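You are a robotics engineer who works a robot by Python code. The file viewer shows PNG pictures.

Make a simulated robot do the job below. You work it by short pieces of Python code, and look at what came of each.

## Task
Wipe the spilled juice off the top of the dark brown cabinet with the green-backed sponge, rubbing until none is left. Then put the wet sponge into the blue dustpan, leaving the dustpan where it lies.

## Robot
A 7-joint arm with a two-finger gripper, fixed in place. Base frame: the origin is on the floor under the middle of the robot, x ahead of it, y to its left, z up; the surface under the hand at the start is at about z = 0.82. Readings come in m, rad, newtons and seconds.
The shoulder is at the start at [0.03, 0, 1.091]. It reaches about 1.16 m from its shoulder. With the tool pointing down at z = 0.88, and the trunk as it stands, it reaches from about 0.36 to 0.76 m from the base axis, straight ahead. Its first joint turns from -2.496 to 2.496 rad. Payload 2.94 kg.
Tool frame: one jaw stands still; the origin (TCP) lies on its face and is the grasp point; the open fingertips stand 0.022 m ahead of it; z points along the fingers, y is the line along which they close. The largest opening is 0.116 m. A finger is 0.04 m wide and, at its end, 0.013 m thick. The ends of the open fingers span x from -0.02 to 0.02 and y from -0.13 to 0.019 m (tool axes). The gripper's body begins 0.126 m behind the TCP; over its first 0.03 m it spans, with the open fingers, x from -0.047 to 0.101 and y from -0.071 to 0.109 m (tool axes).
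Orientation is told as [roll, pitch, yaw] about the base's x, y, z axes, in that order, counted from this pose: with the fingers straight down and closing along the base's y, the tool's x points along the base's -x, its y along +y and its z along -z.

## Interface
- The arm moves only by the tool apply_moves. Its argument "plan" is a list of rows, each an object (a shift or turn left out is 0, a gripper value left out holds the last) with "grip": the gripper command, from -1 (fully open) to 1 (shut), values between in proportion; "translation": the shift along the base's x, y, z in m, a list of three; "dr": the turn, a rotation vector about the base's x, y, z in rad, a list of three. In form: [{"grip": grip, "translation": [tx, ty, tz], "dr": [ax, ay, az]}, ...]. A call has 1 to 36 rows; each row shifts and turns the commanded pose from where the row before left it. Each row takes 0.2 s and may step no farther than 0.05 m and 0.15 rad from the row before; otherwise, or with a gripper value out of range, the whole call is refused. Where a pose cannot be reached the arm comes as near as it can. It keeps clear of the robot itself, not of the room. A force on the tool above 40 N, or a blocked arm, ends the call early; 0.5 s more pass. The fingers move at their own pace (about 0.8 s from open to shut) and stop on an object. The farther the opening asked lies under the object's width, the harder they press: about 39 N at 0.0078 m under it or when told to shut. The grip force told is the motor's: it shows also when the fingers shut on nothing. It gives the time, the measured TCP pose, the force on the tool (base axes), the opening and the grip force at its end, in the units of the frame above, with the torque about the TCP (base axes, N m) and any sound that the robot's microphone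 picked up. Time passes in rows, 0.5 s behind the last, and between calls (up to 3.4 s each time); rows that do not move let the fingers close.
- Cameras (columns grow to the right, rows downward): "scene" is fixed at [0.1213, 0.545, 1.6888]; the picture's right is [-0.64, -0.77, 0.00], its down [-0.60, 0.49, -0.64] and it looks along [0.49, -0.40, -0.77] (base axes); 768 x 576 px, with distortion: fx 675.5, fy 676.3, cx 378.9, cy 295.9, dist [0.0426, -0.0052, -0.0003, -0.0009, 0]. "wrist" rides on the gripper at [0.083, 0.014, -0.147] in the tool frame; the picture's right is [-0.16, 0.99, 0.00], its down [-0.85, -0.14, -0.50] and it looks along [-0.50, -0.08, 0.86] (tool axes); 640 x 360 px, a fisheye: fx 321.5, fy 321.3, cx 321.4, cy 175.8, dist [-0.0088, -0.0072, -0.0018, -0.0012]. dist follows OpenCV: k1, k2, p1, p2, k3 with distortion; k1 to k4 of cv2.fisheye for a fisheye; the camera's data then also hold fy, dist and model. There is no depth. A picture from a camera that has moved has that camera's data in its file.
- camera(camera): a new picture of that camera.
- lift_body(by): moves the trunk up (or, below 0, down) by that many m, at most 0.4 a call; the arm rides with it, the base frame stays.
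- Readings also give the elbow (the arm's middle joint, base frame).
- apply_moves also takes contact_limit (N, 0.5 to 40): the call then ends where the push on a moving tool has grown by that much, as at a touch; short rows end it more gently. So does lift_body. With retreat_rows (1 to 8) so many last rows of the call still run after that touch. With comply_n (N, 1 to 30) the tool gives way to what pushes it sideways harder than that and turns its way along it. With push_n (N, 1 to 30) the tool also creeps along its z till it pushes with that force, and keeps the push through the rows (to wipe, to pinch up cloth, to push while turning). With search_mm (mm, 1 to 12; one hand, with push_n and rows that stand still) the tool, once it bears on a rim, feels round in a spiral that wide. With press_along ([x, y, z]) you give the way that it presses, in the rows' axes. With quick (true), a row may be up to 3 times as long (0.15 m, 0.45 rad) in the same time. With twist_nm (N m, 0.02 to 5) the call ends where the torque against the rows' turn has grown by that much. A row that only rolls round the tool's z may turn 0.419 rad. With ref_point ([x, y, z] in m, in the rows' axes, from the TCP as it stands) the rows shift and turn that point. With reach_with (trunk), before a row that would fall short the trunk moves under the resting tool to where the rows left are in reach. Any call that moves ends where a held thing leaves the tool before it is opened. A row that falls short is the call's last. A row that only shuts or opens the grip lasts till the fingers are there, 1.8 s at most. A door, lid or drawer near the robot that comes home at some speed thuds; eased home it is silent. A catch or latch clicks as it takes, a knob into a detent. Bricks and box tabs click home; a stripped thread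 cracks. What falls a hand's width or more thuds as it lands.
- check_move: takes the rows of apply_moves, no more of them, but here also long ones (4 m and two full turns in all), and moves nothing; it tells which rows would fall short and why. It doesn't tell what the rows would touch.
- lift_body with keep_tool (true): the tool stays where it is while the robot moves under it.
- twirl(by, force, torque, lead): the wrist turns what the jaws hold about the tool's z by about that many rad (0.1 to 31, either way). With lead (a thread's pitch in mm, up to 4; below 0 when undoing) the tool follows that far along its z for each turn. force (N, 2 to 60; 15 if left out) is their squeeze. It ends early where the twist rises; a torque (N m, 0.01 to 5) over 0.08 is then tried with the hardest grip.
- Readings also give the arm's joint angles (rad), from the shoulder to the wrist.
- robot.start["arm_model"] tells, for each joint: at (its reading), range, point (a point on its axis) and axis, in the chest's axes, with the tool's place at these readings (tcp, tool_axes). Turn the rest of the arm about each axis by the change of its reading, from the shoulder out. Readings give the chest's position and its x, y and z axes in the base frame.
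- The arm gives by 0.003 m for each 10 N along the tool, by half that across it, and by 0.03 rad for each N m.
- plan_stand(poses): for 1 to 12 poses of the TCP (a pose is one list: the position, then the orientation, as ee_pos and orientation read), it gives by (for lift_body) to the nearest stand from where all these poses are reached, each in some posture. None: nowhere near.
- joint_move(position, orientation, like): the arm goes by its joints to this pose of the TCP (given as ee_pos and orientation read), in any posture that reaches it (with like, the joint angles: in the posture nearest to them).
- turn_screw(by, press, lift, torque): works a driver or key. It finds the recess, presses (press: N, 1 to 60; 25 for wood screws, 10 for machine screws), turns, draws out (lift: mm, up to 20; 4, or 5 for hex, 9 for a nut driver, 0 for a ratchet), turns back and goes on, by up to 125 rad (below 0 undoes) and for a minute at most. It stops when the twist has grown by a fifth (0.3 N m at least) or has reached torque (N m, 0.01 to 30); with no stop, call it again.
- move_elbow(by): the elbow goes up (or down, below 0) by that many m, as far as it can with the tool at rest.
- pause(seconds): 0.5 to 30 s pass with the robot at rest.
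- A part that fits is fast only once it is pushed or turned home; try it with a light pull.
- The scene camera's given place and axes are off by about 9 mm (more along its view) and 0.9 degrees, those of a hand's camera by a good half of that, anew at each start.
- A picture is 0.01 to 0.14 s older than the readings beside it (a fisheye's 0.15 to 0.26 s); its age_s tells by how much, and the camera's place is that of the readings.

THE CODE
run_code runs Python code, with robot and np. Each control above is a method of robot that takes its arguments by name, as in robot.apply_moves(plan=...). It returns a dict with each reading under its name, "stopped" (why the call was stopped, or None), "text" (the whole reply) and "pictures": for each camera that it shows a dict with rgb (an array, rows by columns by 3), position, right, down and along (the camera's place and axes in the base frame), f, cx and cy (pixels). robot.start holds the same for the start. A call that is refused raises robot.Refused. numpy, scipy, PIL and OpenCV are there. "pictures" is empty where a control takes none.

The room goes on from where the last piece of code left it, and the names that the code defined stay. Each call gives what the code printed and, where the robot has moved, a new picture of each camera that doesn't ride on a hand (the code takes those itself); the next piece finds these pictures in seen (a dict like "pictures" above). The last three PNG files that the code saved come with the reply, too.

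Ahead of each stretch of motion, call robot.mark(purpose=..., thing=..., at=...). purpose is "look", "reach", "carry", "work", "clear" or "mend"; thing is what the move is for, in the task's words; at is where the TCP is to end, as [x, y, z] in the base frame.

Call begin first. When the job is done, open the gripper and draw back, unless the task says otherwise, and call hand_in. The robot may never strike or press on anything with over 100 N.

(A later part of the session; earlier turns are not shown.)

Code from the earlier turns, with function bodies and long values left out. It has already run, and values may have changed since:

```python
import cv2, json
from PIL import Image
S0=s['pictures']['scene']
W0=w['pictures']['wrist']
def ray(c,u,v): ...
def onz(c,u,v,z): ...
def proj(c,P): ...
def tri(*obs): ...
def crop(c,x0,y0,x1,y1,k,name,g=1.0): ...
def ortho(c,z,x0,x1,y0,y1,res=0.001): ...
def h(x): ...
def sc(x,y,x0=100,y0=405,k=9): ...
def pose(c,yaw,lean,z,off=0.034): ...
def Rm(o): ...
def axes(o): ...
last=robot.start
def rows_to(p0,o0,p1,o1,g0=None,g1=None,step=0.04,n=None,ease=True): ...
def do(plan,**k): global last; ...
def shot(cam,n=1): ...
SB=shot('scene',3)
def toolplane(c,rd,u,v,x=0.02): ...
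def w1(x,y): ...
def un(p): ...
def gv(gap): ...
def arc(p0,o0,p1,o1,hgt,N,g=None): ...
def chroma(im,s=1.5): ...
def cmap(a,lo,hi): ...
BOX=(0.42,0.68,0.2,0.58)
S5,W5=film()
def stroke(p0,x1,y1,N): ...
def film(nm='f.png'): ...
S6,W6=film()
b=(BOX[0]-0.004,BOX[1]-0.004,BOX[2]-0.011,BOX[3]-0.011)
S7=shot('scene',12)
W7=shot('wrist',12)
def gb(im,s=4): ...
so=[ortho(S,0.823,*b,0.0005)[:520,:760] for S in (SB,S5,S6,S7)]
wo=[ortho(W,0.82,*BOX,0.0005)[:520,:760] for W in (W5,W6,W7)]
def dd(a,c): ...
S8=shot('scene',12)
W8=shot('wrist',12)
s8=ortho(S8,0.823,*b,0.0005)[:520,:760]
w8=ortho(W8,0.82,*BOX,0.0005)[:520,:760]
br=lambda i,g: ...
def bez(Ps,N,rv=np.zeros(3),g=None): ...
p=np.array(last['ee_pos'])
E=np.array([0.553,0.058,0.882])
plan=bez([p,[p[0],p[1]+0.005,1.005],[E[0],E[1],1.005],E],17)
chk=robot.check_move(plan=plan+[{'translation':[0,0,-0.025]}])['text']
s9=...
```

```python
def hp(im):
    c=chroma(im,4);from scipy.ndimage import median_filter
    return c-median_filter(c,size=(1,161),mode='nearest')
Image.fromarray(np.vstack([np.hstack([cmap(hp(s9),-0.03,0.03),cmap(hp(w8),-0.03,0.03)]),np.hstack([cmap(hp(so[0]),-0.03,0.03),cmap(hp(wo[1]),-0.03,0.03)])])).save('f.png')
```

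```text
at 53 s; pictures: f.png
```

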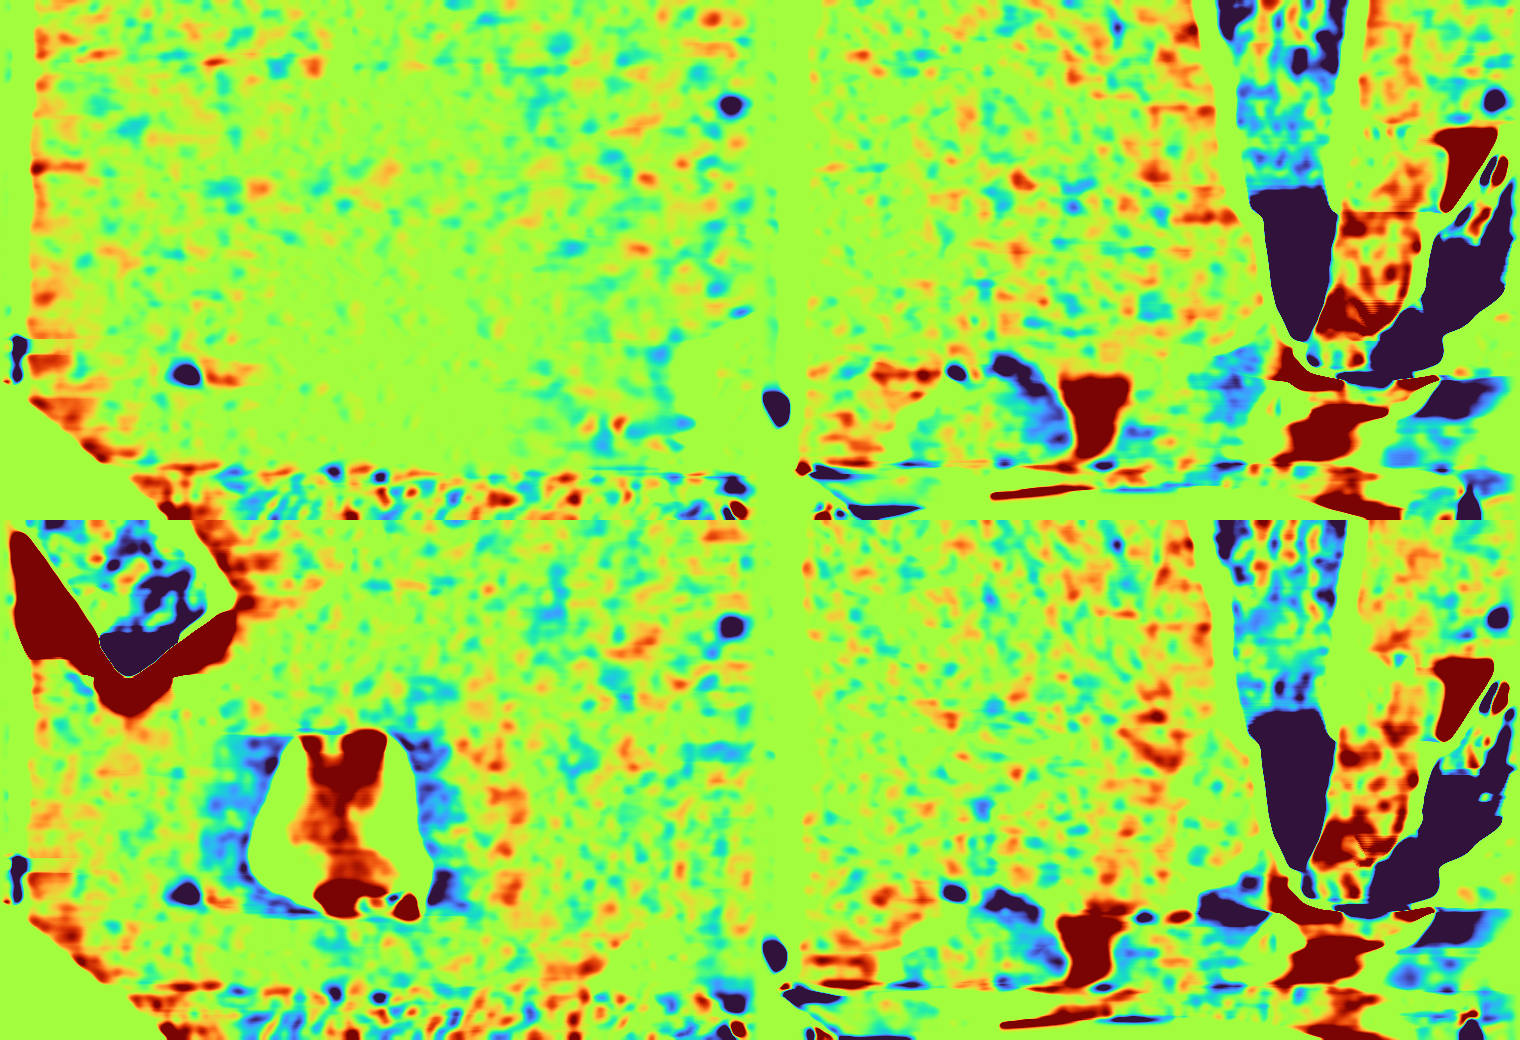

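```python
robot.mark(purpose='carry',thing='wet sponge into the blue dustpan',at=[0.555,0.058,0.863])
do([{'translation':[0,0,-d]} for d in (0.004,0.005,0.004,0.002,0.001)],contact_limit=2.5)
W=shot('wrist',2);crop(W,0,0,640,360,2,'w.png',1.5)
```

```text
time: 55.3
ee_pos: [0.5554, 0.0573, 0.8634]
orientation: [0.0, -0.268, 0.003]
force: [0.7, 0.0, 1.4]
moment: [-0.06, -0.03, 0.0]
finger_gap: 0.0448
finger_force: 5.4
joint angles: [-0.108, 0.286, -0.044, 0.508, -0.489, -0.007, 0.67]
elbow: [0.414, 0.0583, 1.3776]
joints allow a turn about the tool's z of: [4.887, -5.236]
trunk travel left (down, up): [-0.269, 0.221]
chest position: [0.0035, -0.0003, 1.1742]
chest axes: [[1.0, 0.0, -0.0018], [0.0, 1.0, -0.0002], [0.0018, 0.0002, 1.0]]
at 55 s; pictures: scene, w.png
```

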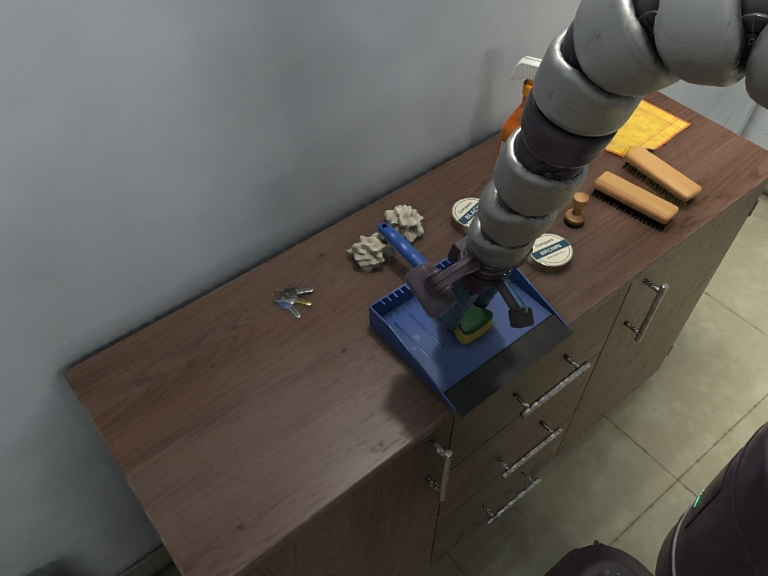

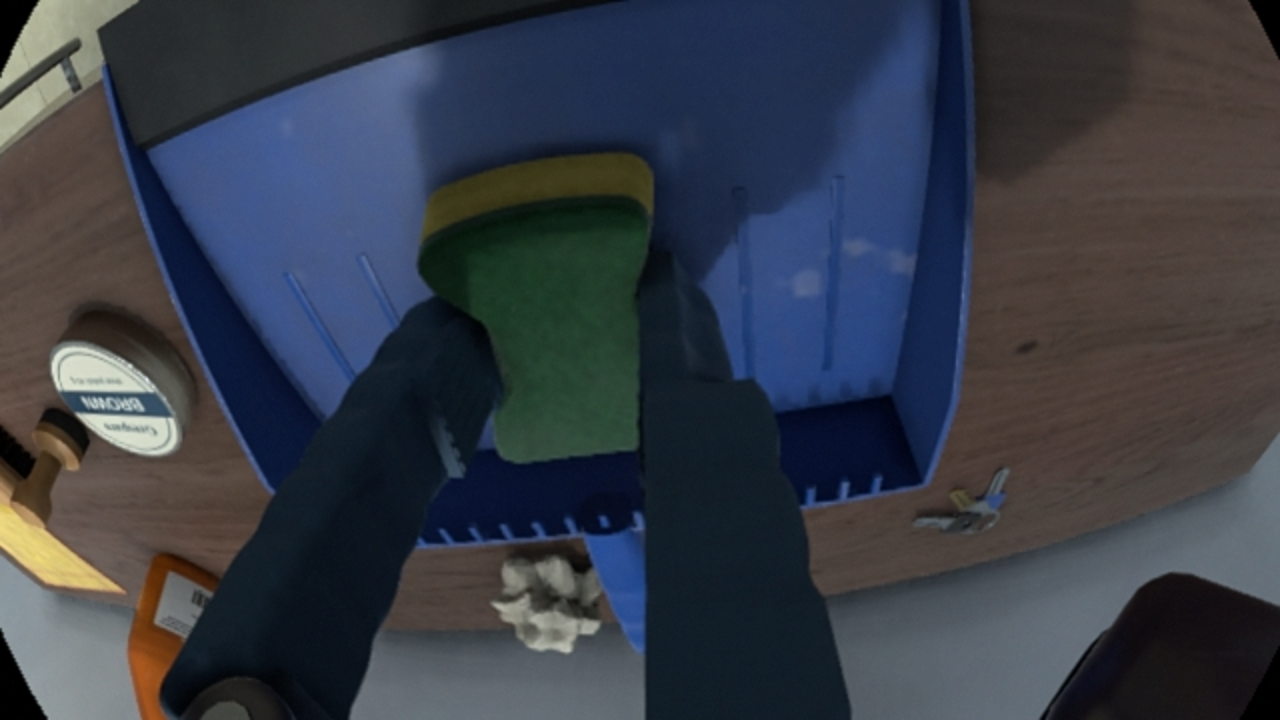

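```python
p=np.array(last['ee_pos']);q=p+[0,0.016,0];E=q+[-0.025,0,0.19]
plan=[{'grip':gv(g),'translation':[0,d,0]} for g,d in ((0.054,0.003),(0.066,0.004),(0.078,0.005),(0.09,0.004))]+[{}]
plan+=bez([q,q+[0,0,0.06],q+[-0.01,0,0.13],E],10,g=(gv(0.09),-1))
chk=robot.check_move(plan=plan)['text'];print(chk)
if chk.startswith('every'):
    robot.mark(purpose='clear',thing='wet sponge in the blue dustpan',at=E.tolist())
    do(plan)
    SE=shot('scene',3);WE=shot('wrist',2);crop(WE,0,0,640,360,2,'w.png',1.5);crop(SE,0,0,768,576,2,'s.png',1.3)
    Image.fromarray(np.clip(np.abs(SE['rgb'].astype(int)-SB['rgb'])*3,0,255).astype(np.uint8)).save('d.png')
```

```text
every row is in reach
time: 58.8
ee_pos: [0.5282, 0.0733, 1.0523]
orientation: [0.003, -0.267, -0.001]
force: [-0.3, -0.2, 0.7]
moment: [0.02, -0.04, 0.02]
finger_gap: 0.1162
finger_force: 0.1
joint angles: [-0.234, 0.127, 0.115, 0.515, -0.543, 0.161, 0.578]
elbow: [0.3227, 0.0218, 1.5273]
joints allow a turn about the tool's z of: [3.491, -3.84]
trunk travel left (down, up): [-0.269, 0.221]
chest position: [0.0032, -0.0003, 1.1741]
chest axes: [[1.0, 0.0, -0.0015], [0.0, 1.0, -0.0002], [0.0015, 0.0002, 1.0]]
at 59 s; pictures: scene, w.png, s.png, d.png
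```

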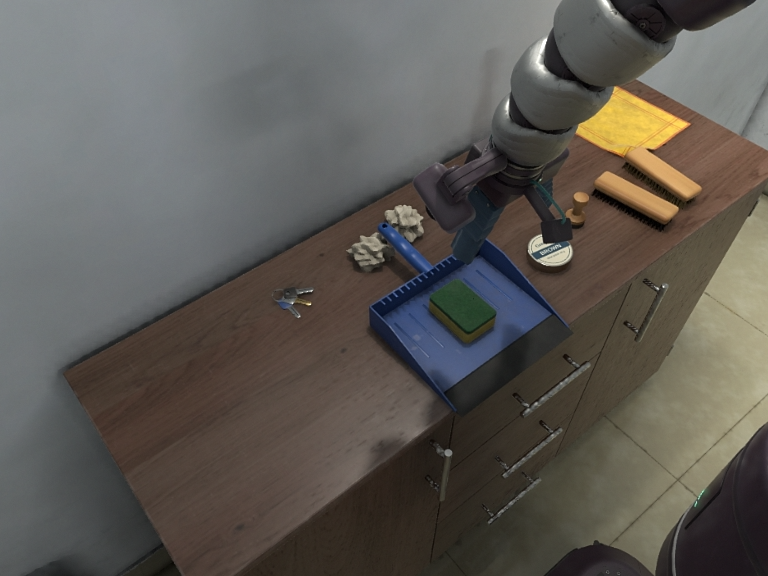

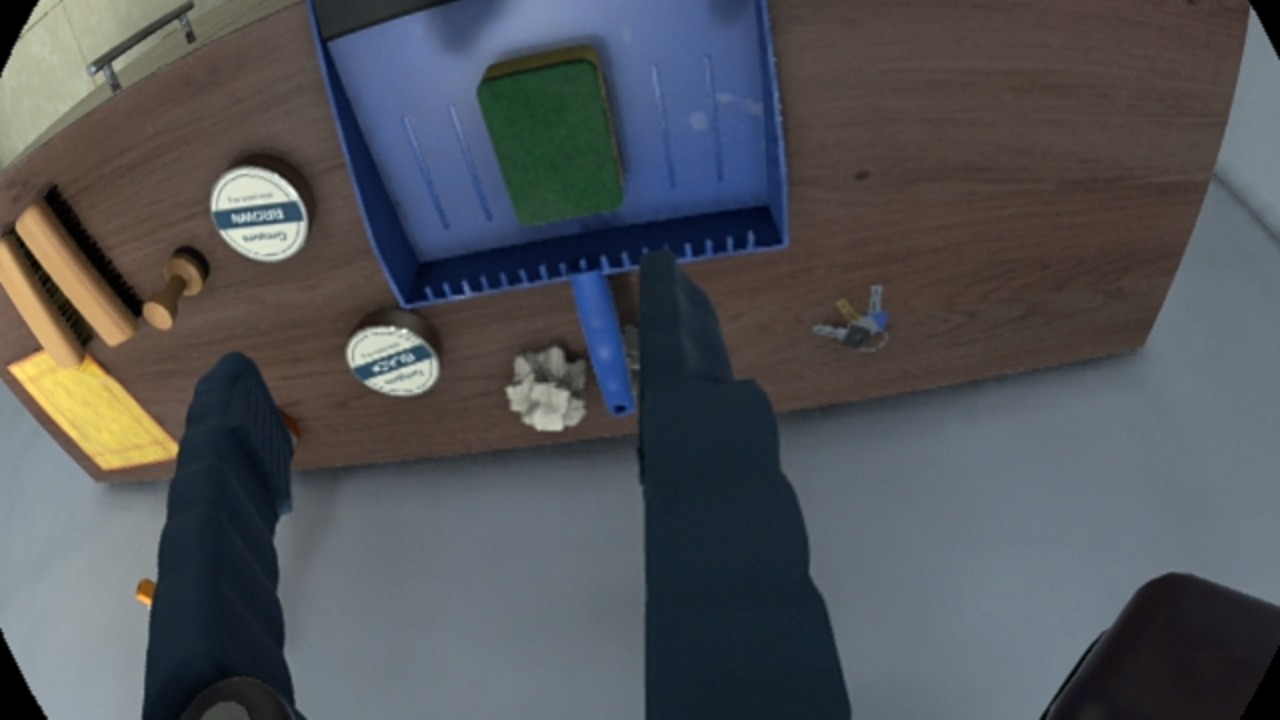

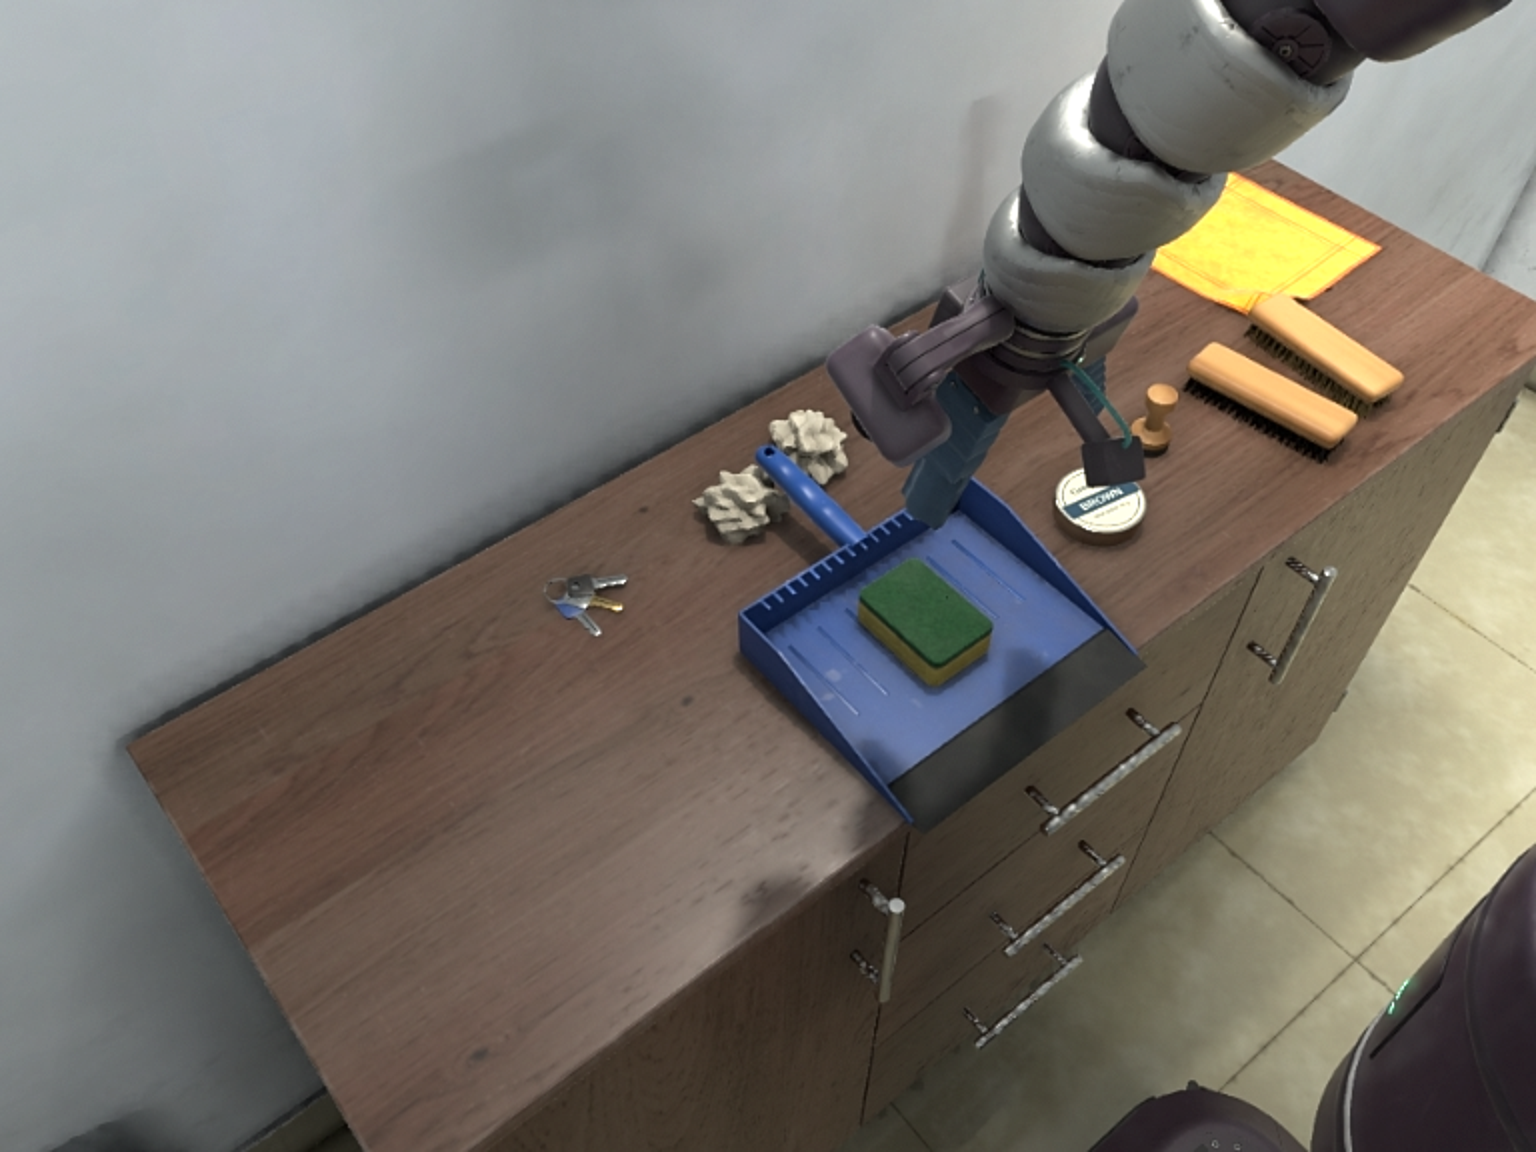

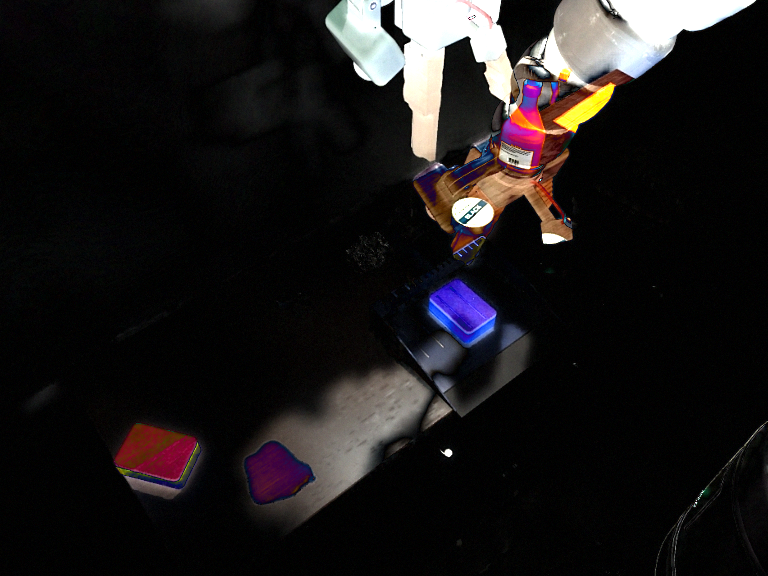

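Request:
hand_in()

```text
Handed in.
```

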